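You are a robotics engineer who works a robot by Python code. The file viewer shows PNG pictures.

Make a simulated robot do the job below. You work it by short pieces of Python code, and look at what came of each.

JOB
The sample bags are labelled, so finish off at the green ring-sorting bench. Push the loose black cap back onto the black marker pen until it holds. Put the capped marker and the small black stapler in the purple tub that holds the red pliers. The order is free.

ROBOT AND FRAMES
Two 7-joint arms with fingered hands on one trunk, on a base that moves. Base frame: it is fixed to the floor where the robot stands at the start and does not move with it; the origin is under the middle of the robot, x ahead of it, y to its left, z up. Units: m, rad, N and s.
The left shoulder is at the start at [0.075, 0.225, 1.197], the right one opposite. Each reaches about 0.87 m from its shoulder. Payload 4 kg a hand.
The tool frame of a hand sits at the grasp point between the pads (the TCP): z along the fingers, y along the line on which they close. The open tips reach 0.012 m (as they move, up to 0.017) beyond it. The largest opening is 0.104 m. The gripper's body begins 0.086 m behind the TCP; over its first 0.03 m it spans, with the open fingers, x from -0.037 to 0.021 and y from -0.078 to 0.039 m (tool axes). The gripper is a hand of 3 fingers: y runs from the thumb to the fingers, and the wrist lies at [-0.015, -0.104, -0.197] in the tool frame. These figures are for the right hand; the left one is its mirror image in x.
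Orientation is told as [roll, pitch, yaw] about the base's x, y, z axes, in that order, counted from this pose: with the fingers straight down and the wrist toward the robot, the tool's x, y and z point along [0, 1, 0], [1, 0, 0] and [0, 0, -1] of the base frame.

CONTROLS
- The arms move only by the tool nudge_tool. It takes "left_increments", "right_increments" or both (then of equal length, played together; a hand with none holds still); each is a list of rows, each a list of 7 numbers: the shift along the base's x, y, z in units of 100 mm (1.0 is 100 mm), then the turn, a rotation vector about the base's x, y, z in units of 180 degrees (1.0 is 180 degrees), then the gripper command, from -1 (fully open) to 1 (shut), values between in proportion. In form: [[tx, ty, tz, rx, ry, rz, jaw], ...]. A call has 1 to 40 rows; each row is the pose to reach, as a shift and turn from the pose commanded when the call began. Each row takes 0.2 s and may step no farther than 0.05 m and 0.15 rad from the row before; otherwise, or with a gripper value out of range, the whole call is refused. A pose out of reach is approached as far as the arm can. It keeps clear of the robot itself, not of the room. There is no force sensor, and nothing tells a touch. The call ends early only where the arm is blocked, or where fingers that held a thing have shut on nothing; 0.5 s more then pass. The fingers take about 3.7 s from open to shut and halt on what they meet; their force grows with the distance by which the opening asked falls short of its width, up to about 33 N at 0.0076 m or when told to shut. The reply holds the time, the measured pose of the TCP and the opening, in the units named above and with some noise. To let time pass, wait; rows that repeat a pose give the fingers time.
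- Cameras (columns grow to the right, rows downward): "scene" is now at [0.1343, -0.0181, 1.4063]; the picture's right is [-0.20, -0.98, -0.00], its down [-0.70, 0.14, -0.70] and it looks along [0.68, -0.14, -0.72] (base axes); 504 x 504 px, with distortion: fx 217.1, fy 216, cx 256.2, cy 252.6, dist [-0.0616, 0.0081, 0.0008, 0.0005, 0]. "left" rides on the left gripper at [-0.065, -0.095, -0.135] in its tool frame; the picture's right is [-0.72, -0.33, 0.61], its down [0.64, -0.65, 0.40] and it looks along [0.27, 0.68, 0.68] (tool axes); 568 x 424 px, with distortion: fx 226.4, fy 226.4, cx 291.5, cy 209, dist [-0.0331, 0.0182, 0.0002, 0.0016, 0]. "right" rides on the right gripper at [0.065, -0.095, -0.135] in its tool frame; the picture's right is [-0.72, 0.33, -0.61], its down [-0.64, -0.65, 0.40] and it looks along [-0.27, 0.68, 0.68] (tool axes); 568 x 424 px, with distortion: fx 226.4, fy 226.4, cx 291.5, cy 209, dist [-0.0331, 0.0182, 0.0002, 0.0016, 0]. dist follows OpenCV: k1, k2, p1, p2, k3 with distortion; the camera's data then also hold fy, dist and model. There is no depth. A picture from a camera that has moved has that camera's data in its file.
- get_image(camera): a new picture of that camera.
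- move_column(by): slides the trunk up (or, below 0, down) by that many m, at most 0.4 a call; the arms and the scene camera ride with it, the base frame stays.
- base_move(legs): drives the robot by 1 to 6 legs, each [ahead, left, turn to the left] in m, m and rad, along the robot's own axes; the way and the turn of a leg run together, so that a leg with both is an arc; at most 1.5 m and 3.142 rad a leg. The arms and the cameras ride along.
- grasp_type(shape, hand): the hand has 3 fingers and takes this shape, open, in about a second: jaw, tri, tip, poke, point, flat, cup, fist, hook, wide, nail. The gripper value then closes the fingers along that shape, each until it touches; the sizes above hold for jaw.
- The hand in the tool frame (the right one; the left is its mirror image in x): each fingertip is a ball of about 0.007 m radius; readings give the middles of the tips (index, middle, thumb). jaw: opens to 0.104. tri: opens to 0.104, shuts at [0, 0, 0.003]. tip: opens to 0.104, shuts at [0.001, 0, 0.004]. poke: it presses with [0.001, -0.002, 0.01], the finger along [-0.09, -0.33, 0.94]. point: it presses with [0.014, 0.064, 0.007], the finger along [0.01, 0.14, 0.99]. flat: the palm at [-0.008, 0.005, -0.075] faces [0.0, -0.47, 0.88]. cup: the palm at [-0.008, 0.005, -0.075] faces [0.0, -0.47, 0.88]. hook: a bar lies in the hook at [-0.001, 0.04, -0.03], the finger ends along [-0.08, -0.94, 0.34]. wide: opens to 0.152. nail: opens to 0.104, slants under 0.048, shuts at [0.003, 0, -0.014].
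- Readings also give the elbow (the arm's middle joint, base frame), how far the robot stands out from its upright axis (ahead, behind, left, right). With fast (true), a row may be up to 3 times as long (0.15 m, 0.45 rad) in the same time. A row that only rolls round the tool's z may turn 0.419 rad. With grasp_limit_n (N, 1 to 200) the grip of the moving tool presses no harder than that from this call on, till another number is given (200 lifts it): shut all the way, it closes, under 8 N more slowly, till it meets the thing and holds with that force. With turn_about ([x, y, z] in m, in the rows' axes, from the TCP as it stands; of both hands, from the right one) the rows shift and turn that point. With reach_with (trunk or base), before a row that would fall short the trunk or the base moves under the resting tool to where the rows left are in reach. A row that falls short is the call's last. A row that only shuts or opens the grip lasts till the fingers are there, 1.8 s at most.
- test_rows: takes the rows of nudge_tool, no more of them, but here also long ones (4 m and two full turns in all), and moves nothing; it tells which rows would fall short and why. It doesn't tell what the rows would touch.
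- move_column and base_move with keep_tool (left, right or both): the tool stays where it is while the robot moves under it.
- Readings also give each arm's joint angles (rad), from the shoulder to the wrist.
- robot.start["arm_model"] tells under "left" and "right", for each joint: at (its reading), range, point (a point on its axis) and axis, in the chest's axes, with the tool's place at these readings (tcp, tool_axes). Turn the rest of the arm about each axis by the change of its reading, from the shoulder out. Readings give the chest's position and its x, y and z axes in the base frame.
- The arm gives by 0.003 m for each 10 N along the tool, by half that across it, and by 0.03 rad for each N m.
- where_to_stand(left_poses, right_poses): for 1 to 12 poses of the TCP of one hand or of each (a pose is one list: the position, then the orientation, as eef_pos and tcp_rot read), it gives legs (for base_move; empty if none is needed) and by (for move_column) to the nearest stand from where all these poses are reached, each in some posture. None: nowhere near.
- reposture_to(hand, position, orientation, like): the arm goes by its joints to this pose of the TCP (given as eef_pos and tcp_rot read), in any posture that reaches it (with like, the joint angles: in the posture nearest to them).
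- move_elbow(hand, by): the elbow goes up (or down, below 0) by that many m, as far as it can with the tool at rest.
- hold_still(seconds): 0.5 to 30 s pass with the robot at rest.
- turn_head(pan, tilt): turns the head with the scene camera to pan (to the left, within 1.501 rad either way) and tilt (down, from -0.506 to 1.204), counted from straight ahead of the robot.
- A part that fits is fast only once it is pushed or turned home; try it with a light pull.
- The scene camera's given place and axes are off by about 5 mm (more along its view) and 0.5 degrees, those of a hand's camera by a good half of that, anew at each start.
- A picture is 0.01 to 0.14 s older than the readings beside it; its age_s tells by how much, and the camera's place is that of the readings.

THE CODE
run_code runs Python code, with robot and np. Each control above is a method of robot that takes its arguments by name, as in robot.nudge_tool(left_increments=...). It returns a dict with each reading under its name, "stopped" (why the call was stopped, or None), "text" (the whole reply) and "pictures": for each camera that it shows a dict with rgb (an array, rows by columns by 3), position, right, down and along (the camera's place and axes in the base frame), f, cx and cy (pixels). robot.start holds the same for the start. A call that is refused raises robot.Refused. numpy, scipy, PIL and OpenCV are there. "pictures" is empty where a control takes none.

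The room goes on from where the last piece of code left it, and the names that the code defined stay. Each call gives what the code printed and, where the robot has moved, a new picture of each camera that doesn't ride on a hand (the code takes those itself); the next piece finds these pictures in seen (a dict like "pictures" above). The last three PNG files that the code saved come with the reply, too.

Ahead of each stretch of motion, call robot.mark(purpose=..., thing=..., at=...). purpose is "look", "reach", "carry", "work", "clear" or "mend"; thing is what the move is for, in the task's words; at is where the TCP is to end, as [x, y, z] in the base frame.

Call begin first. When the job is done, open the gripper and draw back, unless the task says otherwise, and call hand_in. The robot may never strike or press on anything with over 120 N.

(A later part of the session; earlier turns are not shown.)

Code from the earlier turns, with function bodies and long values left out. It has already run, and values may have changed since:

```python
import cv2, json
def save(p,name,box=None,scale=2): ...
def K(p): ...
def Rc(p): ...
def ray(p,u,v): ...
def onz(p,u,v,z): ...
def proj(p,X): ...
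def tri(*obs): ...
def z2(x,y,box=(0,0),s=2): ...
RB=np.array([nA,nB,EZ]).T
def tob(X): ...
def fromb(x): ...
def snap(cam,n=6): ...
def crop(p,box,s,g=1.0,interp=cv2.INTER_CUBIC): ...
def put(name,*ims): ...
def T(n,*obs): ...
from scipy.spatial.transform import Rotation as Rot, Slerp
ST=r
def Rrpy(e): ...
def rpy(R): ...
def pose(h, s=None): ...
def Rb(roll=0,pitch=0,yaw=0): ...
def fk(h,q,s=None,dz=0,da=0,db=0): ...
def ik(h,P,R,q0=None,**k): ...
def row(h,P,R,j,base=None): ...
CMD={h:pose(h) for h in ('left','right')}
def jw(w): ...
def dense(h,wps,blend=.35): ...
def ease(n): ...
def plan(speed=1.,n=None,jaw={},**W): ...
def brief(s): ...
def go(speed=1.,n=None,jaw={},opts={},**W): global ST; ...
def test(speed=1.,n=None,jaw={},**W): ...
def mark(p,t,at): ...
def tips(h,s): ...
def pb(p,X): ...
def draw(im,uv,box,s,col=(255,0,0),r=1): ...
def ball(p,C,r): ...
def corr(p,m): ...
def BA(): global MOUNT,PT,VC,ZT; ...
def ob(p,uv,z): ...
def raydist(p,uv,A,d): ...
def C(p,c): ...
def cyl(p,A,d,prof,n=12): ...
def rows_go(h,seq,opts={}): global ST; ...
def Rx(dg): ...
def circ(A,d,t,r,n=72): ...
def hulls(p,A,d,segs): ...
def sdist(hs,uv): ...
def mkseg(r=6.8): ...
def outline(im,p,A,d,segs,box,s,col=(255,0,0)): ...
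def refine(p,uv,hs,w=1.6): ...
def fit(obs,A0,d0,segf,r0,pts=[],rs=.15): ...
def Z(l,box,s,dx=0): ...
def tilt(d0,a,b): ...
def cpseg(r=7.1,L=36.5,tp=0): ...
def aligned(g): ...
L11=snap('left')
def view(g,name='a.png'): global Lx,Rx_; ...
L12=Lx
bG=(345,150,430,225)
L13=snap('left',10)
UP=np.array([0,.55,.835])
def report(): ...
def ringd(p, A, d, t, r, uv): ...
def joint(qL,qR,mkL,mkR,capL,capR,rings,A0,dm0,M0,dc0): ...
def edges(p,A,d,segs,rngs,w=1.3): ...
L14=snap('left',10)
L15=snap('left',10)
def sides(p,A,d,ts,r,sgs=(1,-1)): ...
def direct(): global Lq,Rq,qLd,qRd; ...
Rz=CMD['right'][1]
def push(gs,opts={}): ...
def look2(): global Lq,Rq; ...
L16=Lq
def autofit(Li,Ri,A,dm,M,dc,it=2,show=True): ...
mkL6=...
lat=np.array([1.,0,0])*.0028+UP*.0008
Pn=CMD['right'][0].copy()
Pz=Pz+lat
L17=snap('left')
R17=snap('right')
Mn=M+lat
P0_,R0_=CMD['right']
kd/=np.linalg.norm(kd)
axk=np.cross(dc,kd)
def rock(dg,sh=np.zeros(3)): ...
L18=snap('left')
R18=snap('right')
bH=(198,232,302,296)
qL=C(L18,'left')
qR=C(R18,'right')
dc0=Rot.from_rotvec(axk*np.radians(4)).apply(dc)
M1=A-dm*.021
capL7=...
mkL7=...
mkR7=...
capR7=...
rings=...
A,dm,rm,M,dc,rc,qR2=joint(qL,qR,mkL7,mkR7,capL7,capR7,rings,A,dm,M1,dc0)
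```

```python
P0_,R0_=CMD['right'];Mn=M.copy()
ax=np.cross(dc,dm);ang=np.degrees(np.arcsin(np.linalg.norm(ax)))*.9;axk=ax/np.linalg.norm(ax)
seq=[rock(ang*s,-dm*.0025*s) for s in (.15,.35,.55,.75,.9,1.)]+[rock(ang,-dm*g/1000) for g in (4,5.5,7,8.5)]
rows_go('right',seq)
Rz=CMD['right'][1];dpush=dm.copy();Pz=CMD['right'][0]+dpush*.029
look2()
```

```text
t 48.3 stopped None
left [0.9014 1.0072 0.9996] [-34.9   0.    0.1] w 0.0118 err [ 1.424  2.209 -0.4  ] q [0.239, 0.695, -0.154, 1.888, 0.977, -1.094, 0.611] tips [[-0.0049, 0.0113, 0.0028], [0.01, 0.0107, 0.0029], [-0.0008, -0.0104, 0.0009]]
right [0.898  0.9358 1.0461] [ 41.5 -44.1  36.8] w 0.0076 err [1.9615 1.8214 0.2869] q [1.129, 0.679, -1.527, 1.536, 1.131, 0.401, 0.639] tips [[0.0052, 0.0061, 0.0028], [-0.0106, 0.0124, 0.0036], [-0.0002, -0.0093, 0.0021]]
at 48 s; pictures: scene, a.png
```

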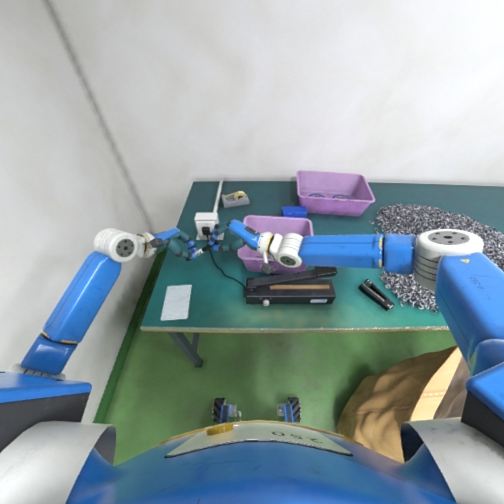

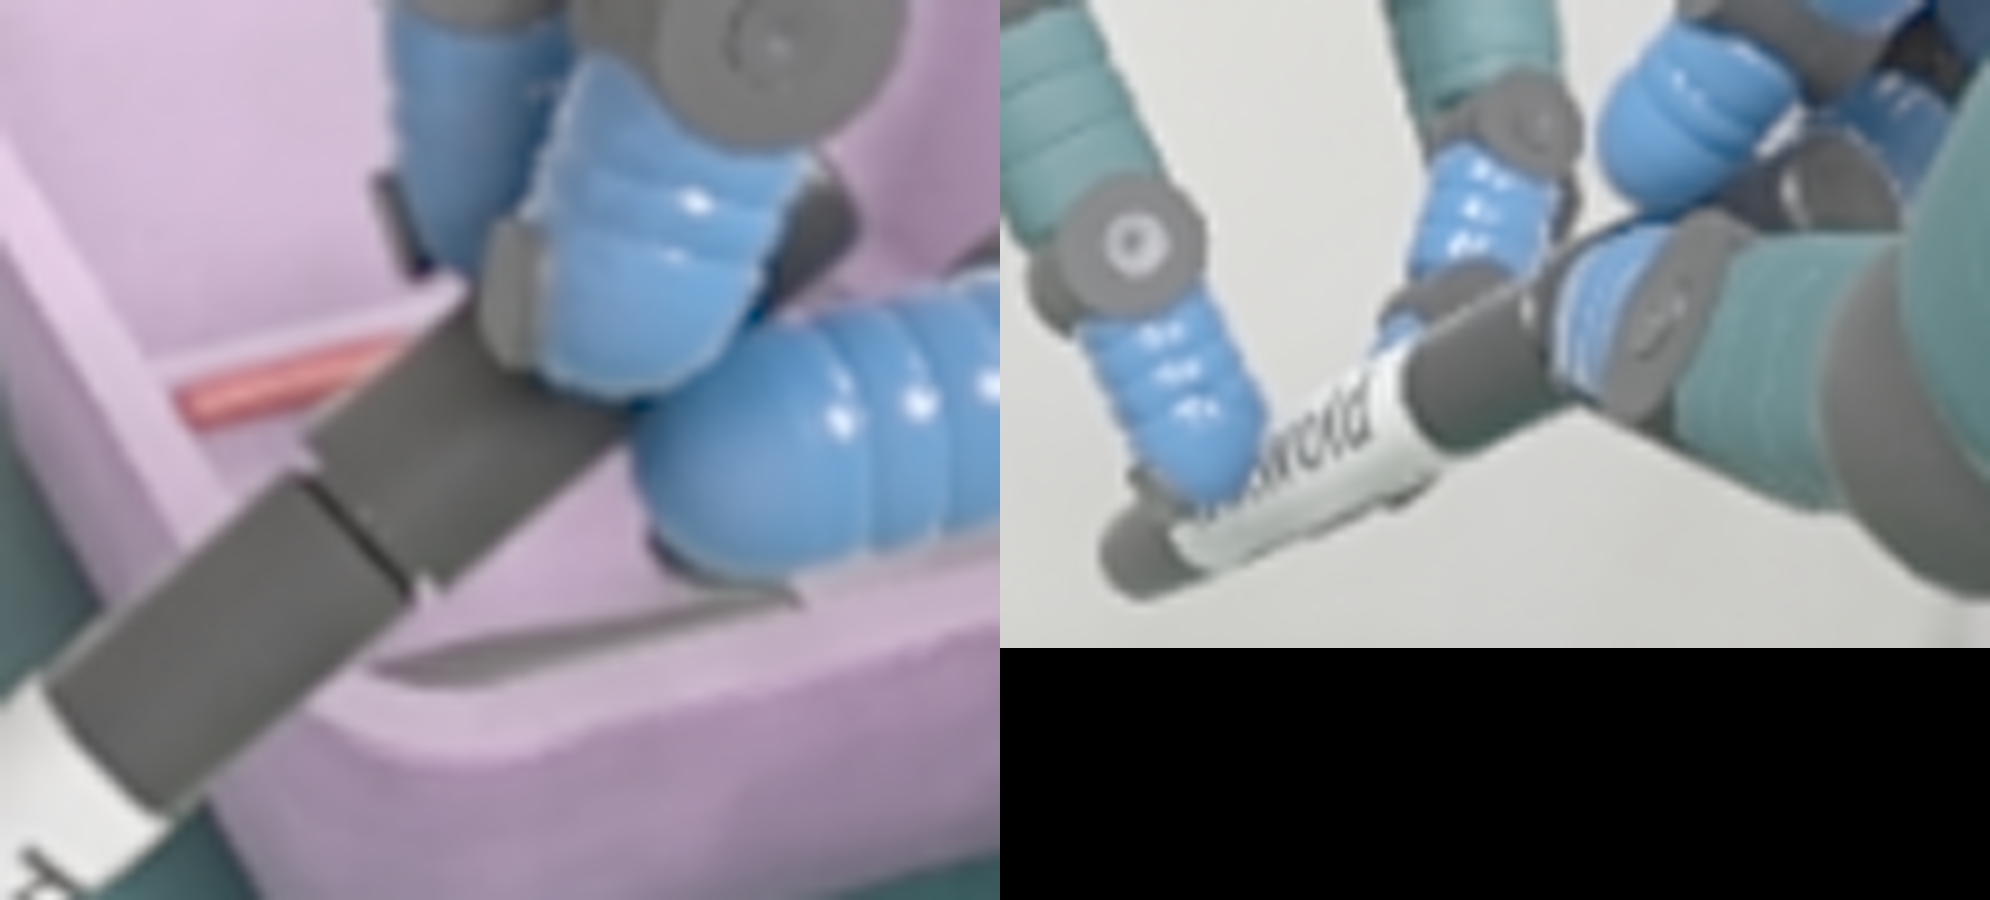

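```python
S19=ST;L19=Lq;R19=Rq
push([-30.5,-32,-33.5,-35,-36.5,-38,-39])
look2();S20=ST;L20=Lq;R20=Rq
```

```text
t 49.9 stopped None
left [0.8999 1.009  0.9975] [-34.8   0.1   0.2] w 0.0118 err [-0.1185  4.0175 -2.5   ] q [0.237, 0.696, -0.152, 1.885, 0.974, -1.094, 0.609] tips [[-0.0042, 0.011, 0.0035], [0.01, 0.0107, 0.0029], [0.0004, -0.0092, 0.0006]]
right [0.898  0.941  1.0423] [ 41.4 -44.2  36.7] w 0.0077 err [ 2.3019 -1.1783  2.155 ] q [1.121, 0.661, -1.52, 1.52, 1.131, 0.398, 0.63] tips [[0.0058, 0.0051, 0.0038], [-0.0109, 0.0108, 0.0031], [0.0014, -0.01, 0.0018]]
at 50 s; pictures: scene, a.png
```

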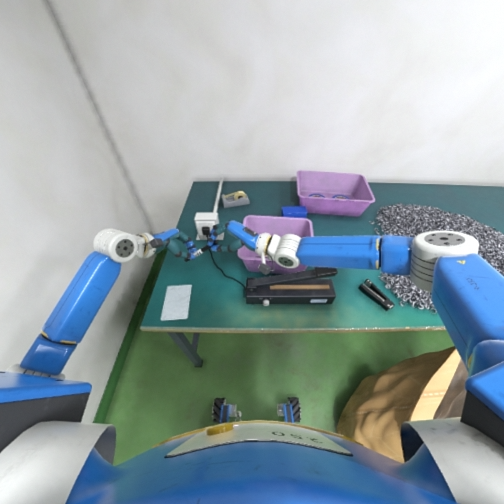

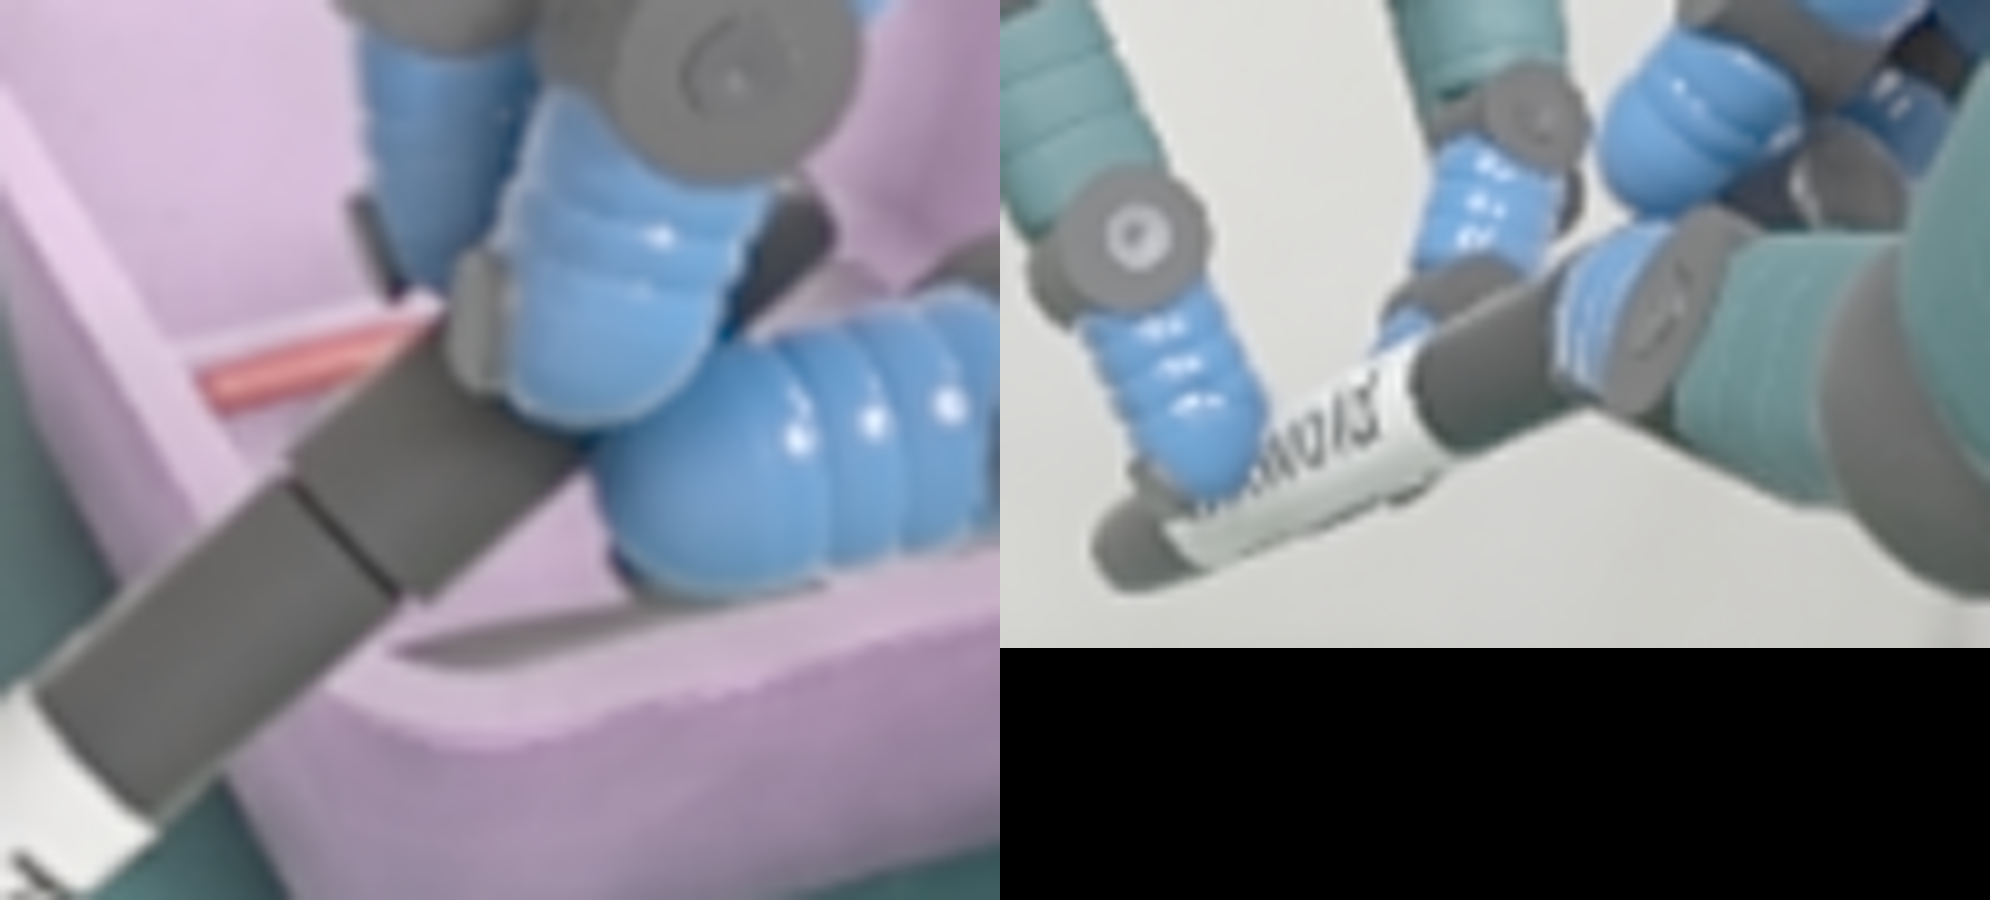

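```python
push([-40.5,-42,-43.5,-45])
look2();S21=ST;L21=Lq;R21=Rq
put('b.png',*[crop(x,(340,188,380,222),15,.6) for x in (L19,L20,L21)])
```

```text
t 51.0 stopped None
left [0.9012 1.011  0.9966] [-34.6   0.2   0.4] w 0.0118 err [ 1.1584  5.9692 -3.4   ] q [0.236, 0.696, -0.152, 1.881, 0.972, -1.096, 0.609] tips [[-0.0042, 0.011, 0.0035], [0.01, 0.0107, 0.0029], [0.0009, -0.0091, 0.0012]]
right [0.8979 0.9429 1.0416] [ 41.4 -44.2  36.6] w 0.0081 err [ 2.3387 -4.1926  4.8559] q [1.117, 0.651, -1.515, 1.511, 1.131, 0.396, 0.625] tips [[0.0058, 0.0051, 0.0038], [-0.0109, 0.0108, 0.0031], [0.0014, -0.01, 0.0018]]
at 51 s; pictures: scene, a.png, b.png
```

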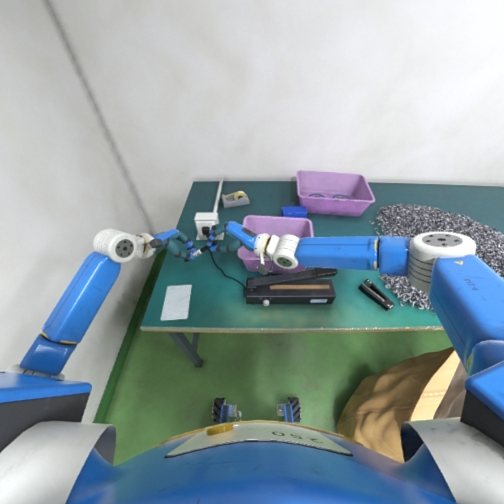

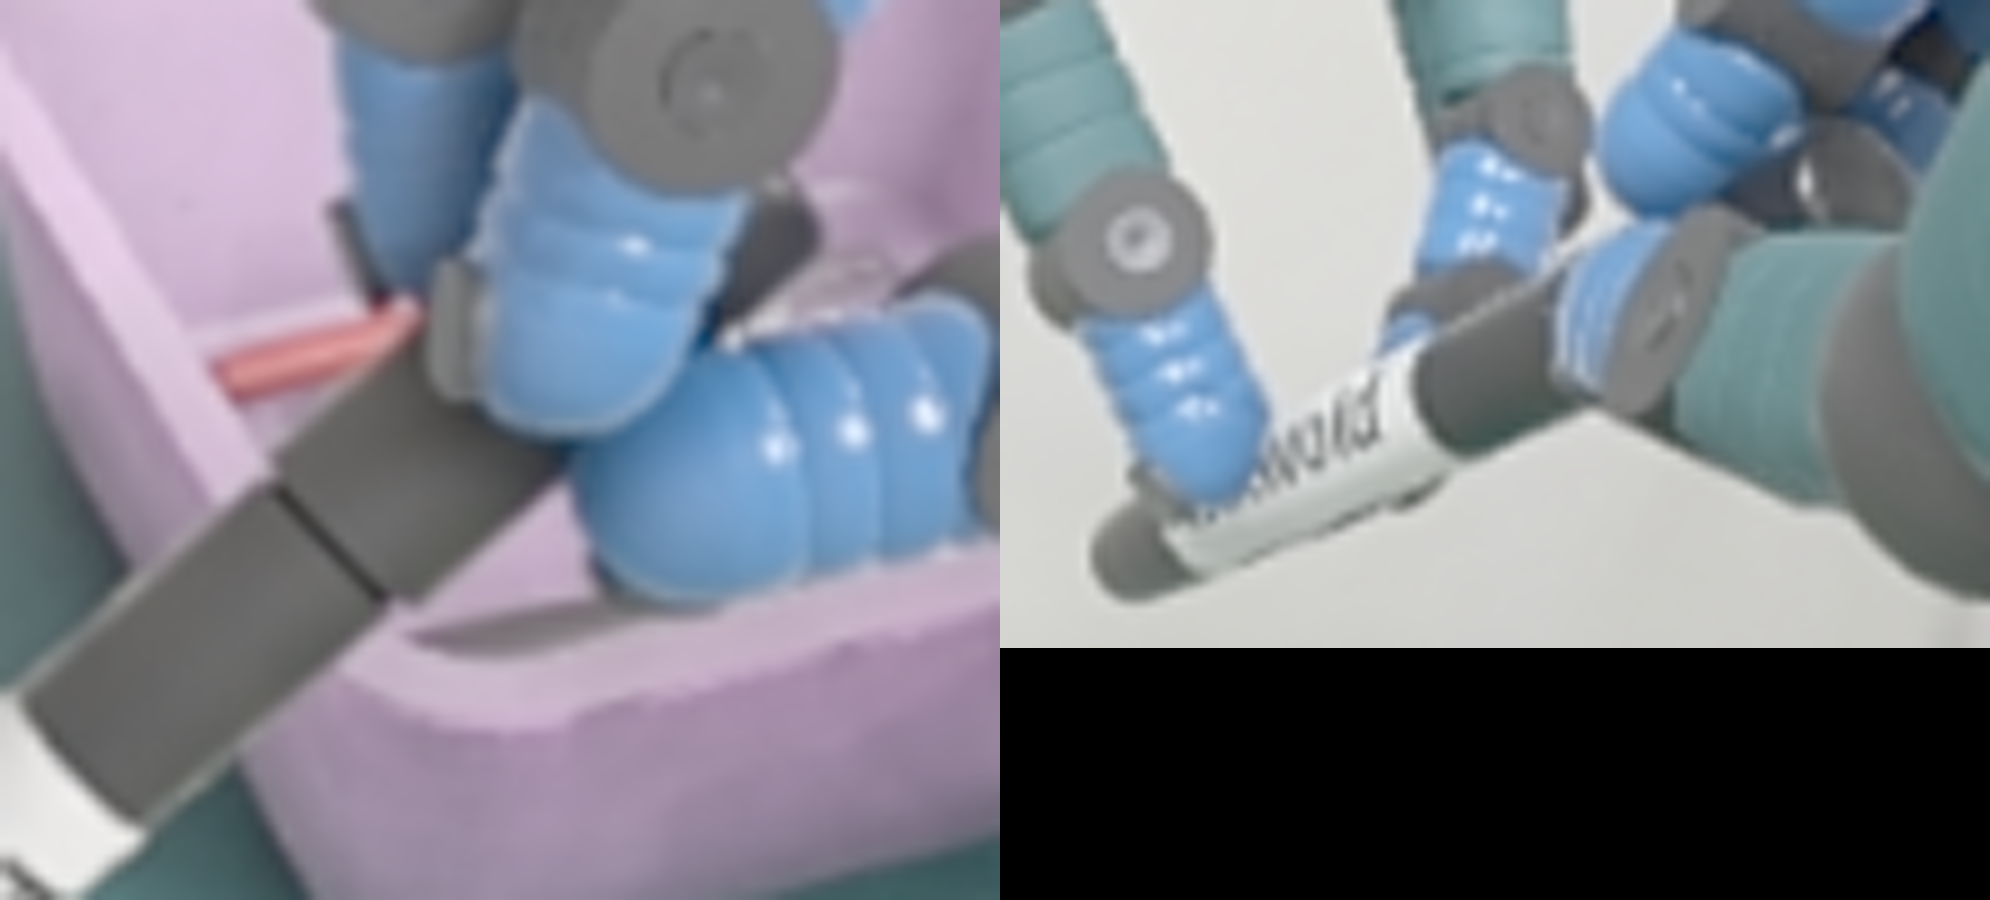

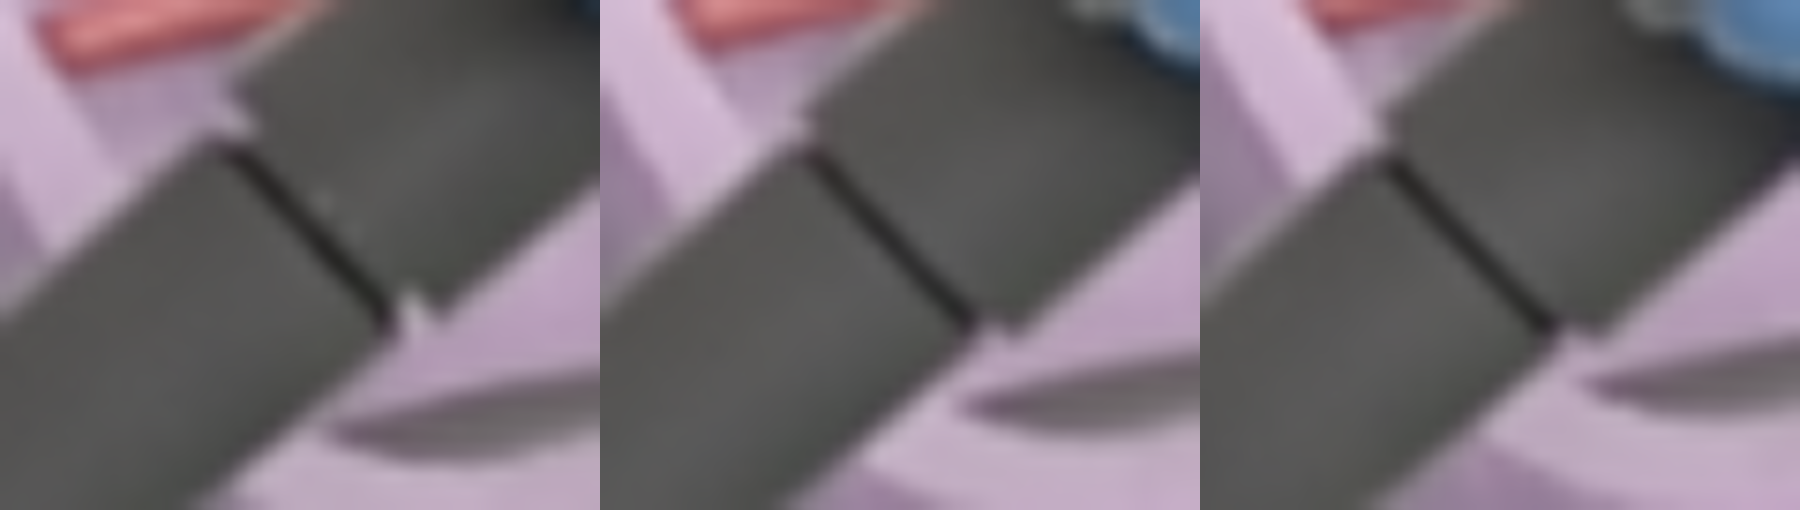

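```python
mark('work','light pull to check the cap',Pz-dpush*.026)
push([-41,-36,-32,-29,-27,-26])
look2();S22=ST;L22=Lq;R22=Rq
put('b.png',*[crop(x,(340,188,380,222),15,.6) for x in (L19,L21,L22)])
```

```text
t 52.7 stopped None
left [0.9002 1.0056 1.0017] [-35.3  -0.1  -0.2] w 0.0124 err [0.1962 0.6144 1.7   ] q [0.239, 0.693, -0.154, 1.89, 0.977, -1.094, 0.611] tips [[-0.0057, 0.0113, 0.0031], [0.0108, 0.011, 0.002], [-0.0008, -0.0101, 0.0013]]
right [0.8973 0.934  1.0477] [ 41.4 -43.9  36.8] w 0.0074 err [1.1724 2.5109 0.1864] q [1.127, 0.686, -1.522, 1.539, 1.122, 0.398, 0.646] tips [[0.0066, 0.0057, 0.0027], [-0.0109, 0.0123, 0.0028], [0.0014, -0.01, 0.0018]]
at 53 s; pictures: scene, a.png, b.png
```

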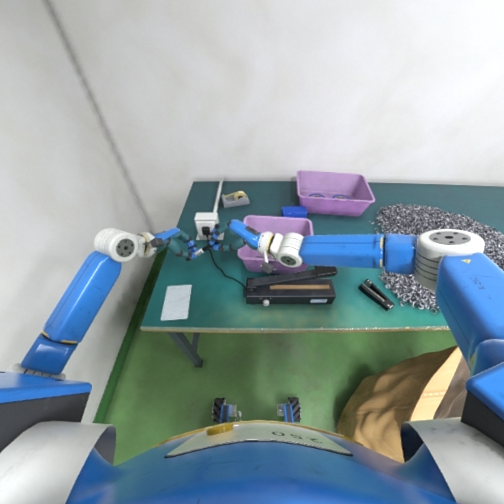

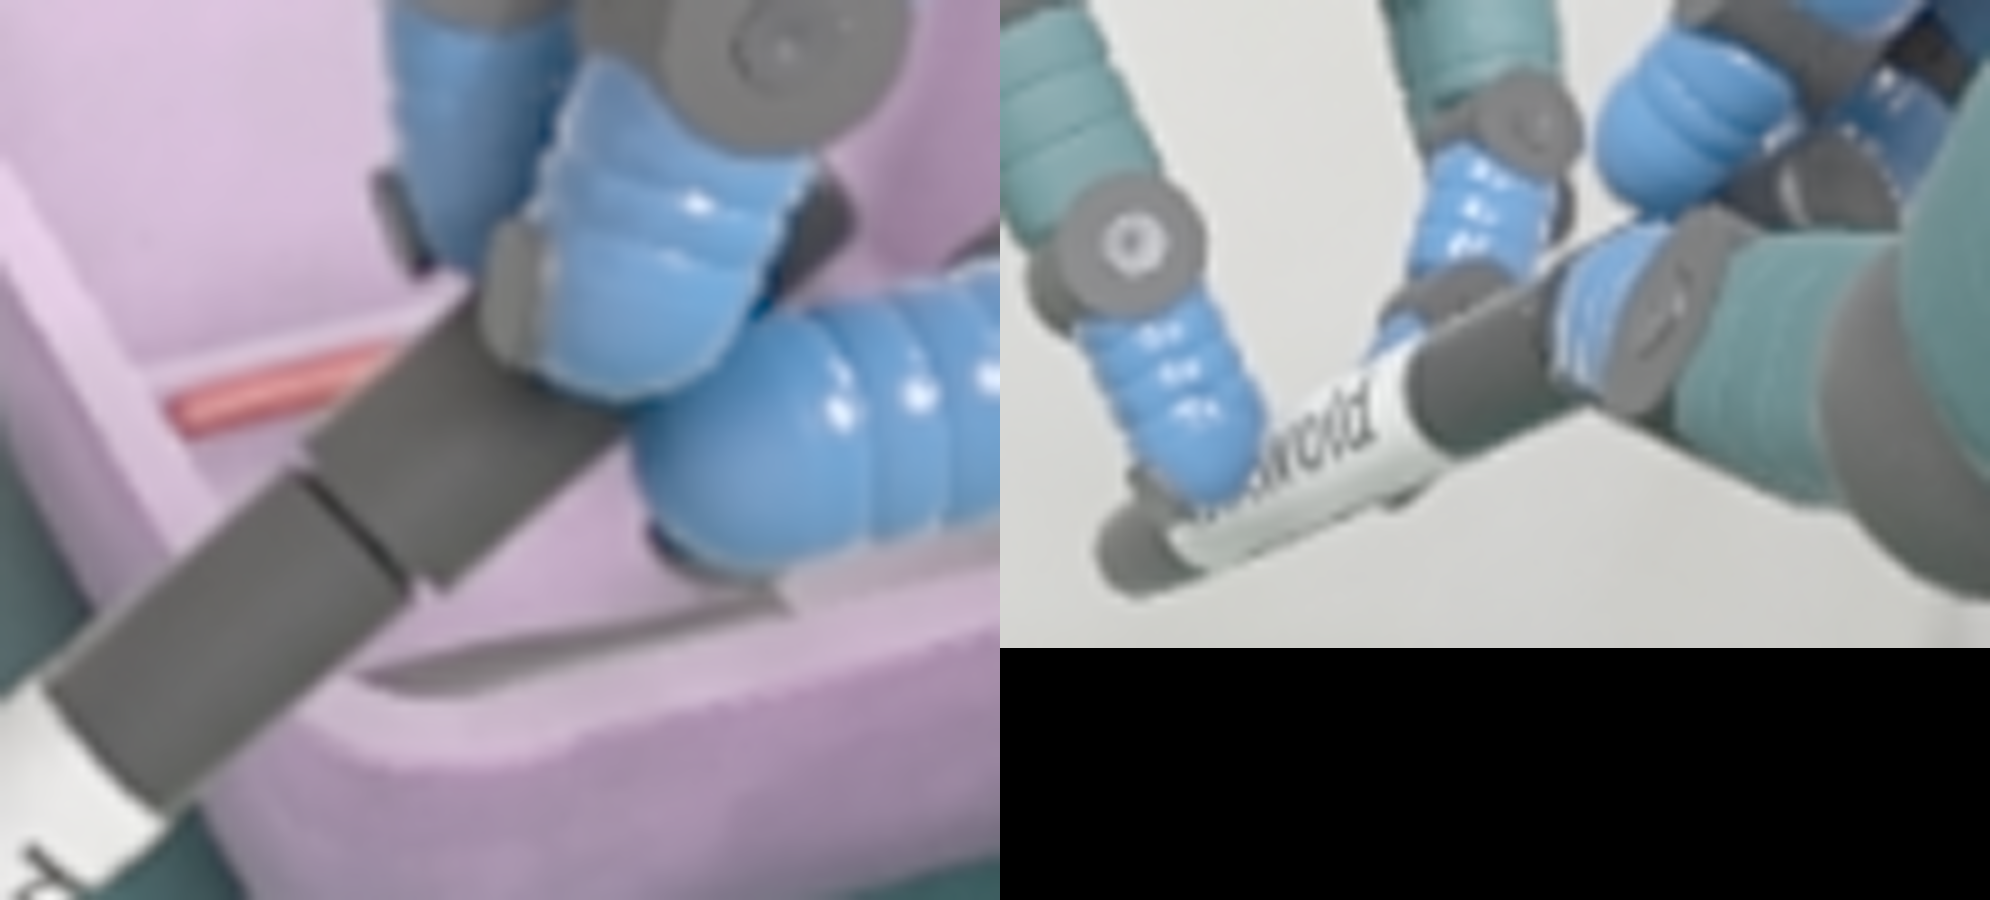

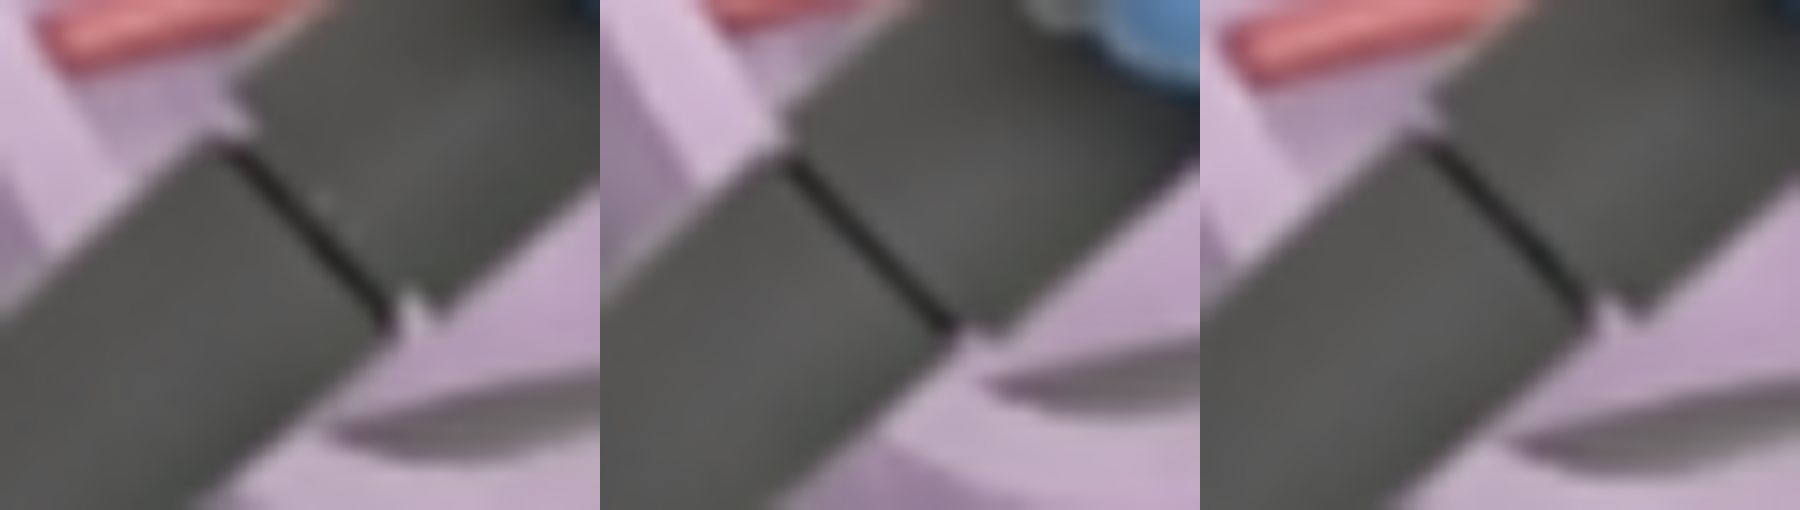

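```python
push([-25,-24])
look2();S23=ST;L23=Lq;R23=Rq
put('b.png',*[crop(x,(340,184,380,222),15,.6) for x in (L21,L22,L23)])
def bgshift(a,b,box=(330,260,540,400)):
    x0,y0,x1,y1=box;f=lambda p:np.asarray(p['rgb'],np.float32)[y0:y1,x0:x1].mean(2)
    w=np.eye(2,3,dtype=np.float32);return cv2.findTransformECC(f(a),f(b),w,cv2.MOTION_TRANSLATION,(3,100,1e-6))[1][:,2]
for n,x in (('11',L11),('12',L12),('13',L13),('14',L14),('16',L16),('17',L17),('18',L18),('19',L19),('20',L20),('21',L21),('22',L22),('23',L23)): print(n,bgshift(L15,x))
```

```text
t 53.5 stopped None
left [0.9001 1.005  1.0021] [-35.3  -0.1  -0.2] w 0.0124 err [0.1441 0.0336 2.1   ] q [0.241, 0.693, -0.154, 1.89, 0.977, -1.093, 0.613] tips [[-0.0057, 0.0113, 0.0031], [0.0108, 0.011, 0.002], [-0.0008, -0.0101, 0.0013]]
right [0.8975 0.933  1.0478] [ 41.4 -43.9  36.8] w 0.0074 err [ 1.2745  3.1266 -0.8472] q [1.129, 0.689, -1.524, 1.543, 1.122, 0.398, 0.649] tips [[0.0066, 0.0057, 0.0027], [-0.0112, 0.012, 0.0035], [0.0014, -0.01, 0.0018]]
11 [-1.6965 -1.6361]
12 [ 0.4182 -2.5609]
13 [0.1531 0.4028]
14 [-0.1121 -0.1167]
16 [ 0.2423 -0.2257]
17 [ 0.4669 -0.0254]
18 [-0.2132 -0.037 ]
19 [0.0414 0.0603]
20 [ 3.0586 -1.1621]
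21 [ 5.0373 -2.148 ]
22 [-1.2285  0.5974]
23 [-1.6734  0.9971]
at 54 s; pictures: scene, a.png, b.png
```

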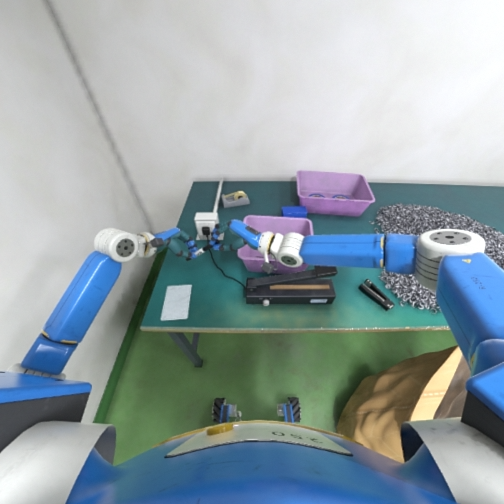

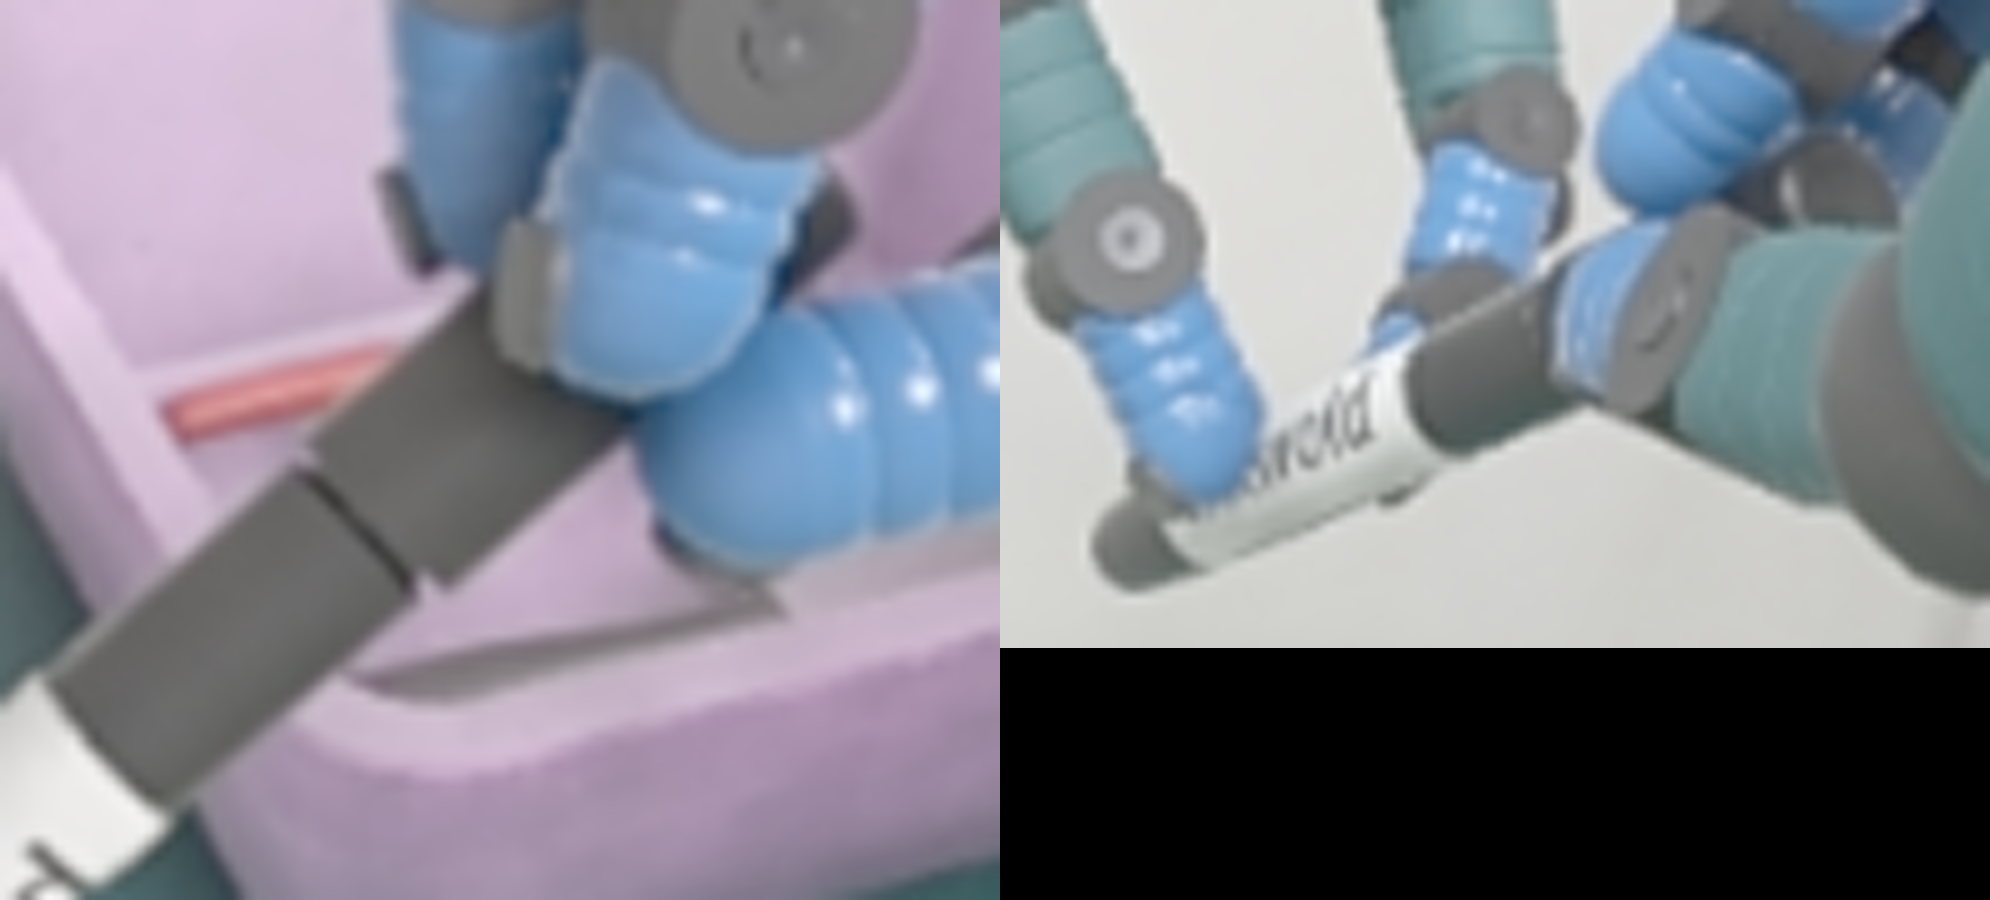

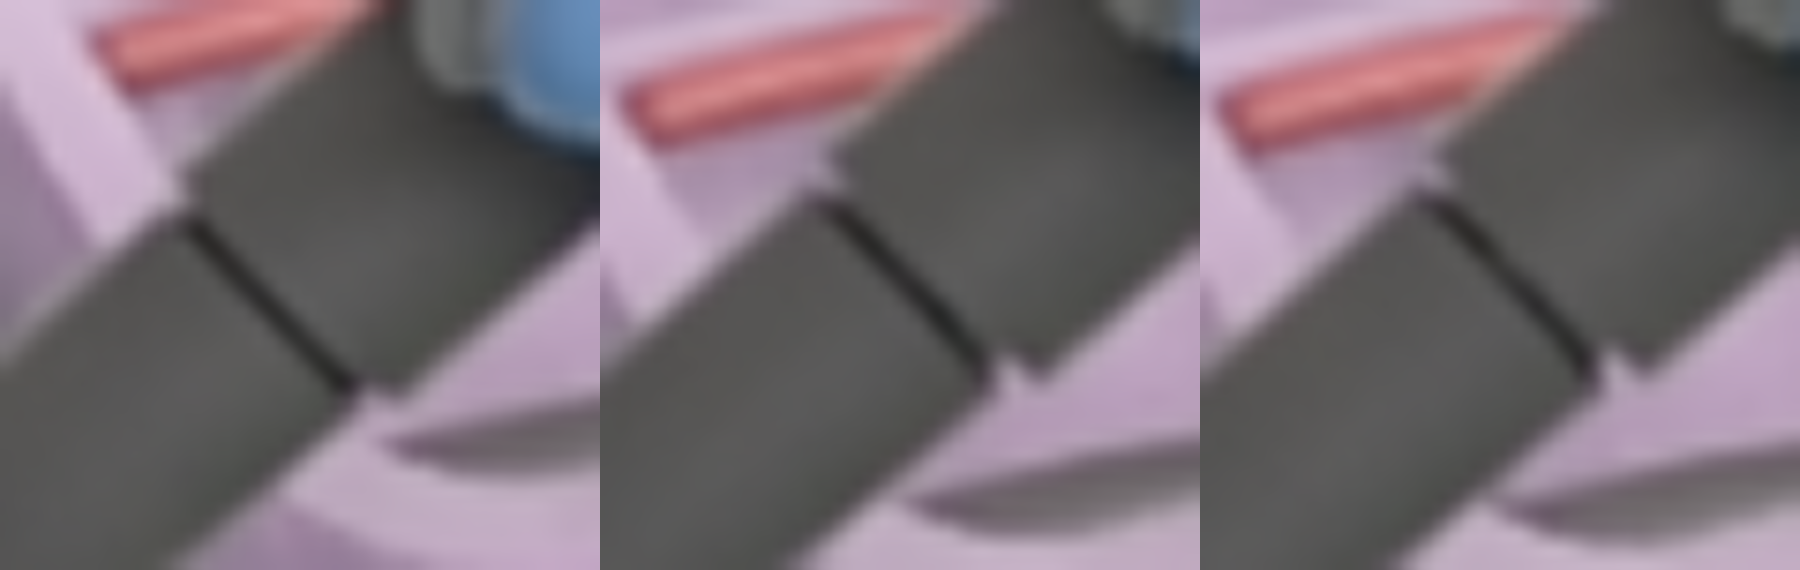

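```python
def ortho(p,a0,a1,b0,b1,z,res=.0005,g=.7):
    aa,bb_=np.meshgrid(np.arange(a1,a0,-res),np.arange(b1,b0,-res),indexing='ij')
    X=np.c_[aa.ravel(),bb_.ravel(),np.full(aa.size,z)]@RB.T;c=(X-p['position'])@Rc(p);x=c[:,0]/c[:,2];y=c[:,1]/c[:,2];k=p['dist'];r2=x*x+y*y;f=1+k[0]*r2+k[1]*r2*r2
    u=p['f']*(x*f+2*k[2]*x*y+k[3]*(r2+2*x*x))+p['cx'];w=p['fy']*(y*f+k[2]*(r2+2*y*y)+2*k[3]*x*y)+p['cy']
    im=cv2.remap(np.asarray(p['rgb'],np.float32),u.reshape(aa.shape).astype(np.float32),w.reshape(aa.shape).astype(np.float32),cv2.INTER_CUBIC)
    im=(255*np.clip(im/255,0,1)**g).astype(np.uint8)
    for a in np.arange(np.ceil(a0*20)/20,a1,.05):
        yy=int((a1-a)/res);im[min(yy,im.shape[0]-1),::4]=(255,255,0);cv2.putText(im,'%.2f'%a,(2,yy-3),0,.4,(255,255,0))
    for b in np.arange(np.ceil(b0*20)/20,b1,.05):
        xx=int((b1-b)/res);im[::4,min(xx,im.shape[1]-1)]=(255,255,0);cv2.putText(im,'%.2f'%b,(xx+2,12),0,.4,(255,255,0))
    return im
Pq=C(snap('scene'),'scene');P6=C(seen['scene'],'scene')
put('a.png',*[ortho(p,.95,1.27,.55,.91,.757,.0006) for p in (VC['L1'],VC['R1'],VC['P3'])])
put('b.png',*[ortho(p,.93,1.27,.55,.91,.876,.0006) for p in (VC['L1'],VC['R1'],VC['P3'])])
put('c.png',*[ortho(p,.75,1.02,.2,.56,.777,.0006) for p in (VC['R1'],VC['P3'],Pq)])
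```

```text
at 54 s; pictures: a.png, b.png, c.png
```

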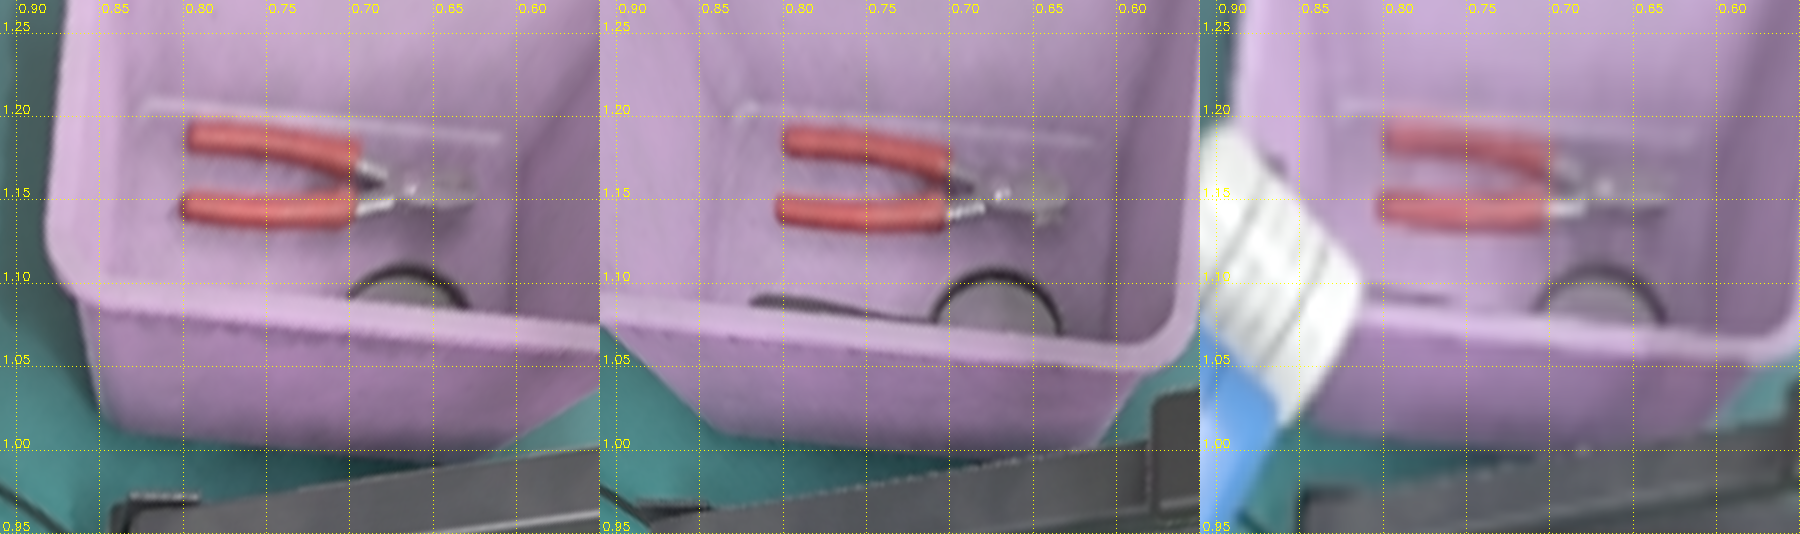

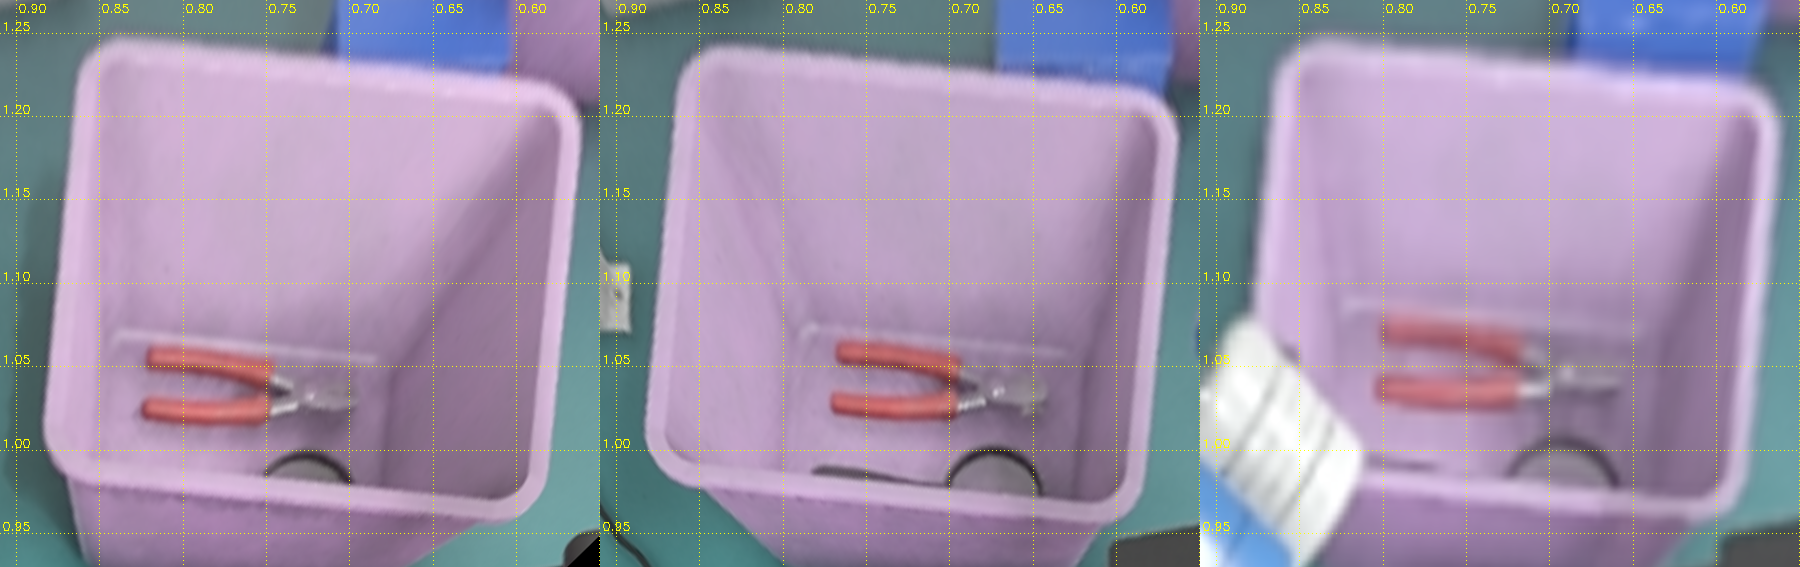

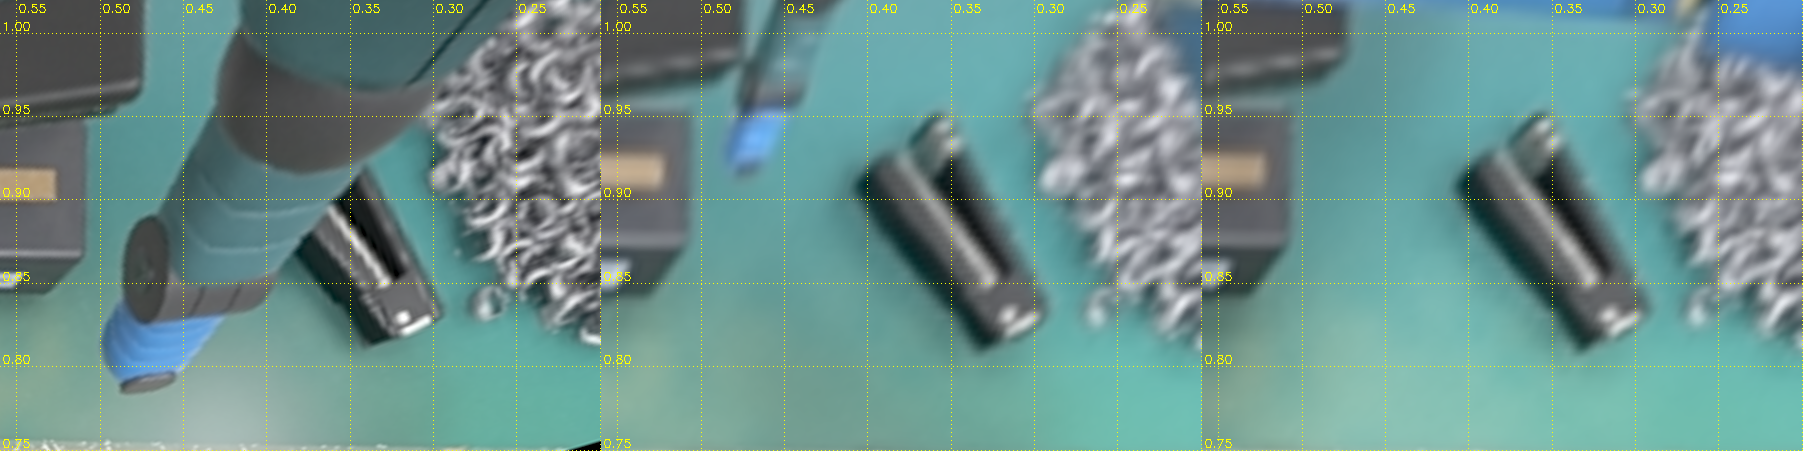

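```python
mark('clear','capped marker',Pz+dpush*.005)
rows_go('right',[(Pz+dpush*g/1000,Rz,j) for g,j in ((-28,1),(-30,jw(.028)),(-30,jw(.028)),(-24,jw(.032)),(-10,jw(.036)),(5,jw(.04)))])
S24=ST;L24=snap('left');put('b.png',crop(L24,(280,140,440,280),6,.6))
Rs=Rb(0,0,-60);Ps=np.array([.862,.331,.835])
W=[([.87,.80,1.09],Rx(40)@Rb(0,0,35)),([.80,.52,1.06],Rb(0,0,-25)),([.845,.335,.96],Rb(0,0,-58)),(Ps,Rs)]
if test(right=W):
    mark('reach','small black stapler',[.862,.331,.768])
    go(right=W,jaw={'right':jw(.066)})
    S25=ST;R25=snap('right');L25=snap('left');save(R25,'r.png');q=C(R25,'right')
    put('c.png',ortho(q,.77,1.0,.22,.46,.777,.0004),ortho(q,.77,1.0,.22,.46,.749,.0004),crop(L25,(280,140,440,280),4,.6))
```

```text
t 55.2 stopped None
left [0.9006 1.0059 1.0012] [-35.    0.1   0. ] w 0.0124 err [0.6026 0.9223 1.2   ] q [0.237, 0.693, -0.154, 1.887, 0.977, -1.093, 0.609] tips [[-0.0057, 0.0113, 0.0031], [0.0124, 0.0109, 0.001], [-0.0003, -0.0096, 0.0011]]
right [0.8998 0.908  1.0655] [ 41.4 -43.9  36.8] w 0.0373 err [2.6723 2.0143 0.4152] q [1.169, 0.771, -1.553, 1.602, 1.131, 0.421, 0.681] tips [[0.0065, 0.0269, 0.0041], [-0.0115, 0.0265, 0.0041], [-0.0007, -0.0278, 0.0029]]
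22 rows: every row is in reach
t 60.7 stopped None
left [0.9    1.0049 1.0004] [-34.8  -0.1   0. ] w 0.0115 err [-0.0359 -0.0535  0.4   ] q [0.239, 0.693, -0.154, 1.887, 0.977, -1.094, 0.609] tips [[-0.0049, 0.0097, 0.0027], [0.0111, 0.0113, 0.0017], [-0.0001, -0.0099, 0.0013]]
right [0.8628 0.333  0.834 ] [ -0.3  -0.1 -59.8] w 0.0666 err [ 0.8409  1.9766 -1.    ] q [0.452, 1.141, -0.895, 1.538, 0.487, -1.196, 1.765] tips [[0.006, 0.0408, 0.0042], [-0.0108, 0.0405, 0.0039], [0.0001, -0.0406, 0.0033]]
at 61 s; pictures: scene, b.png, r.png, c.png
```

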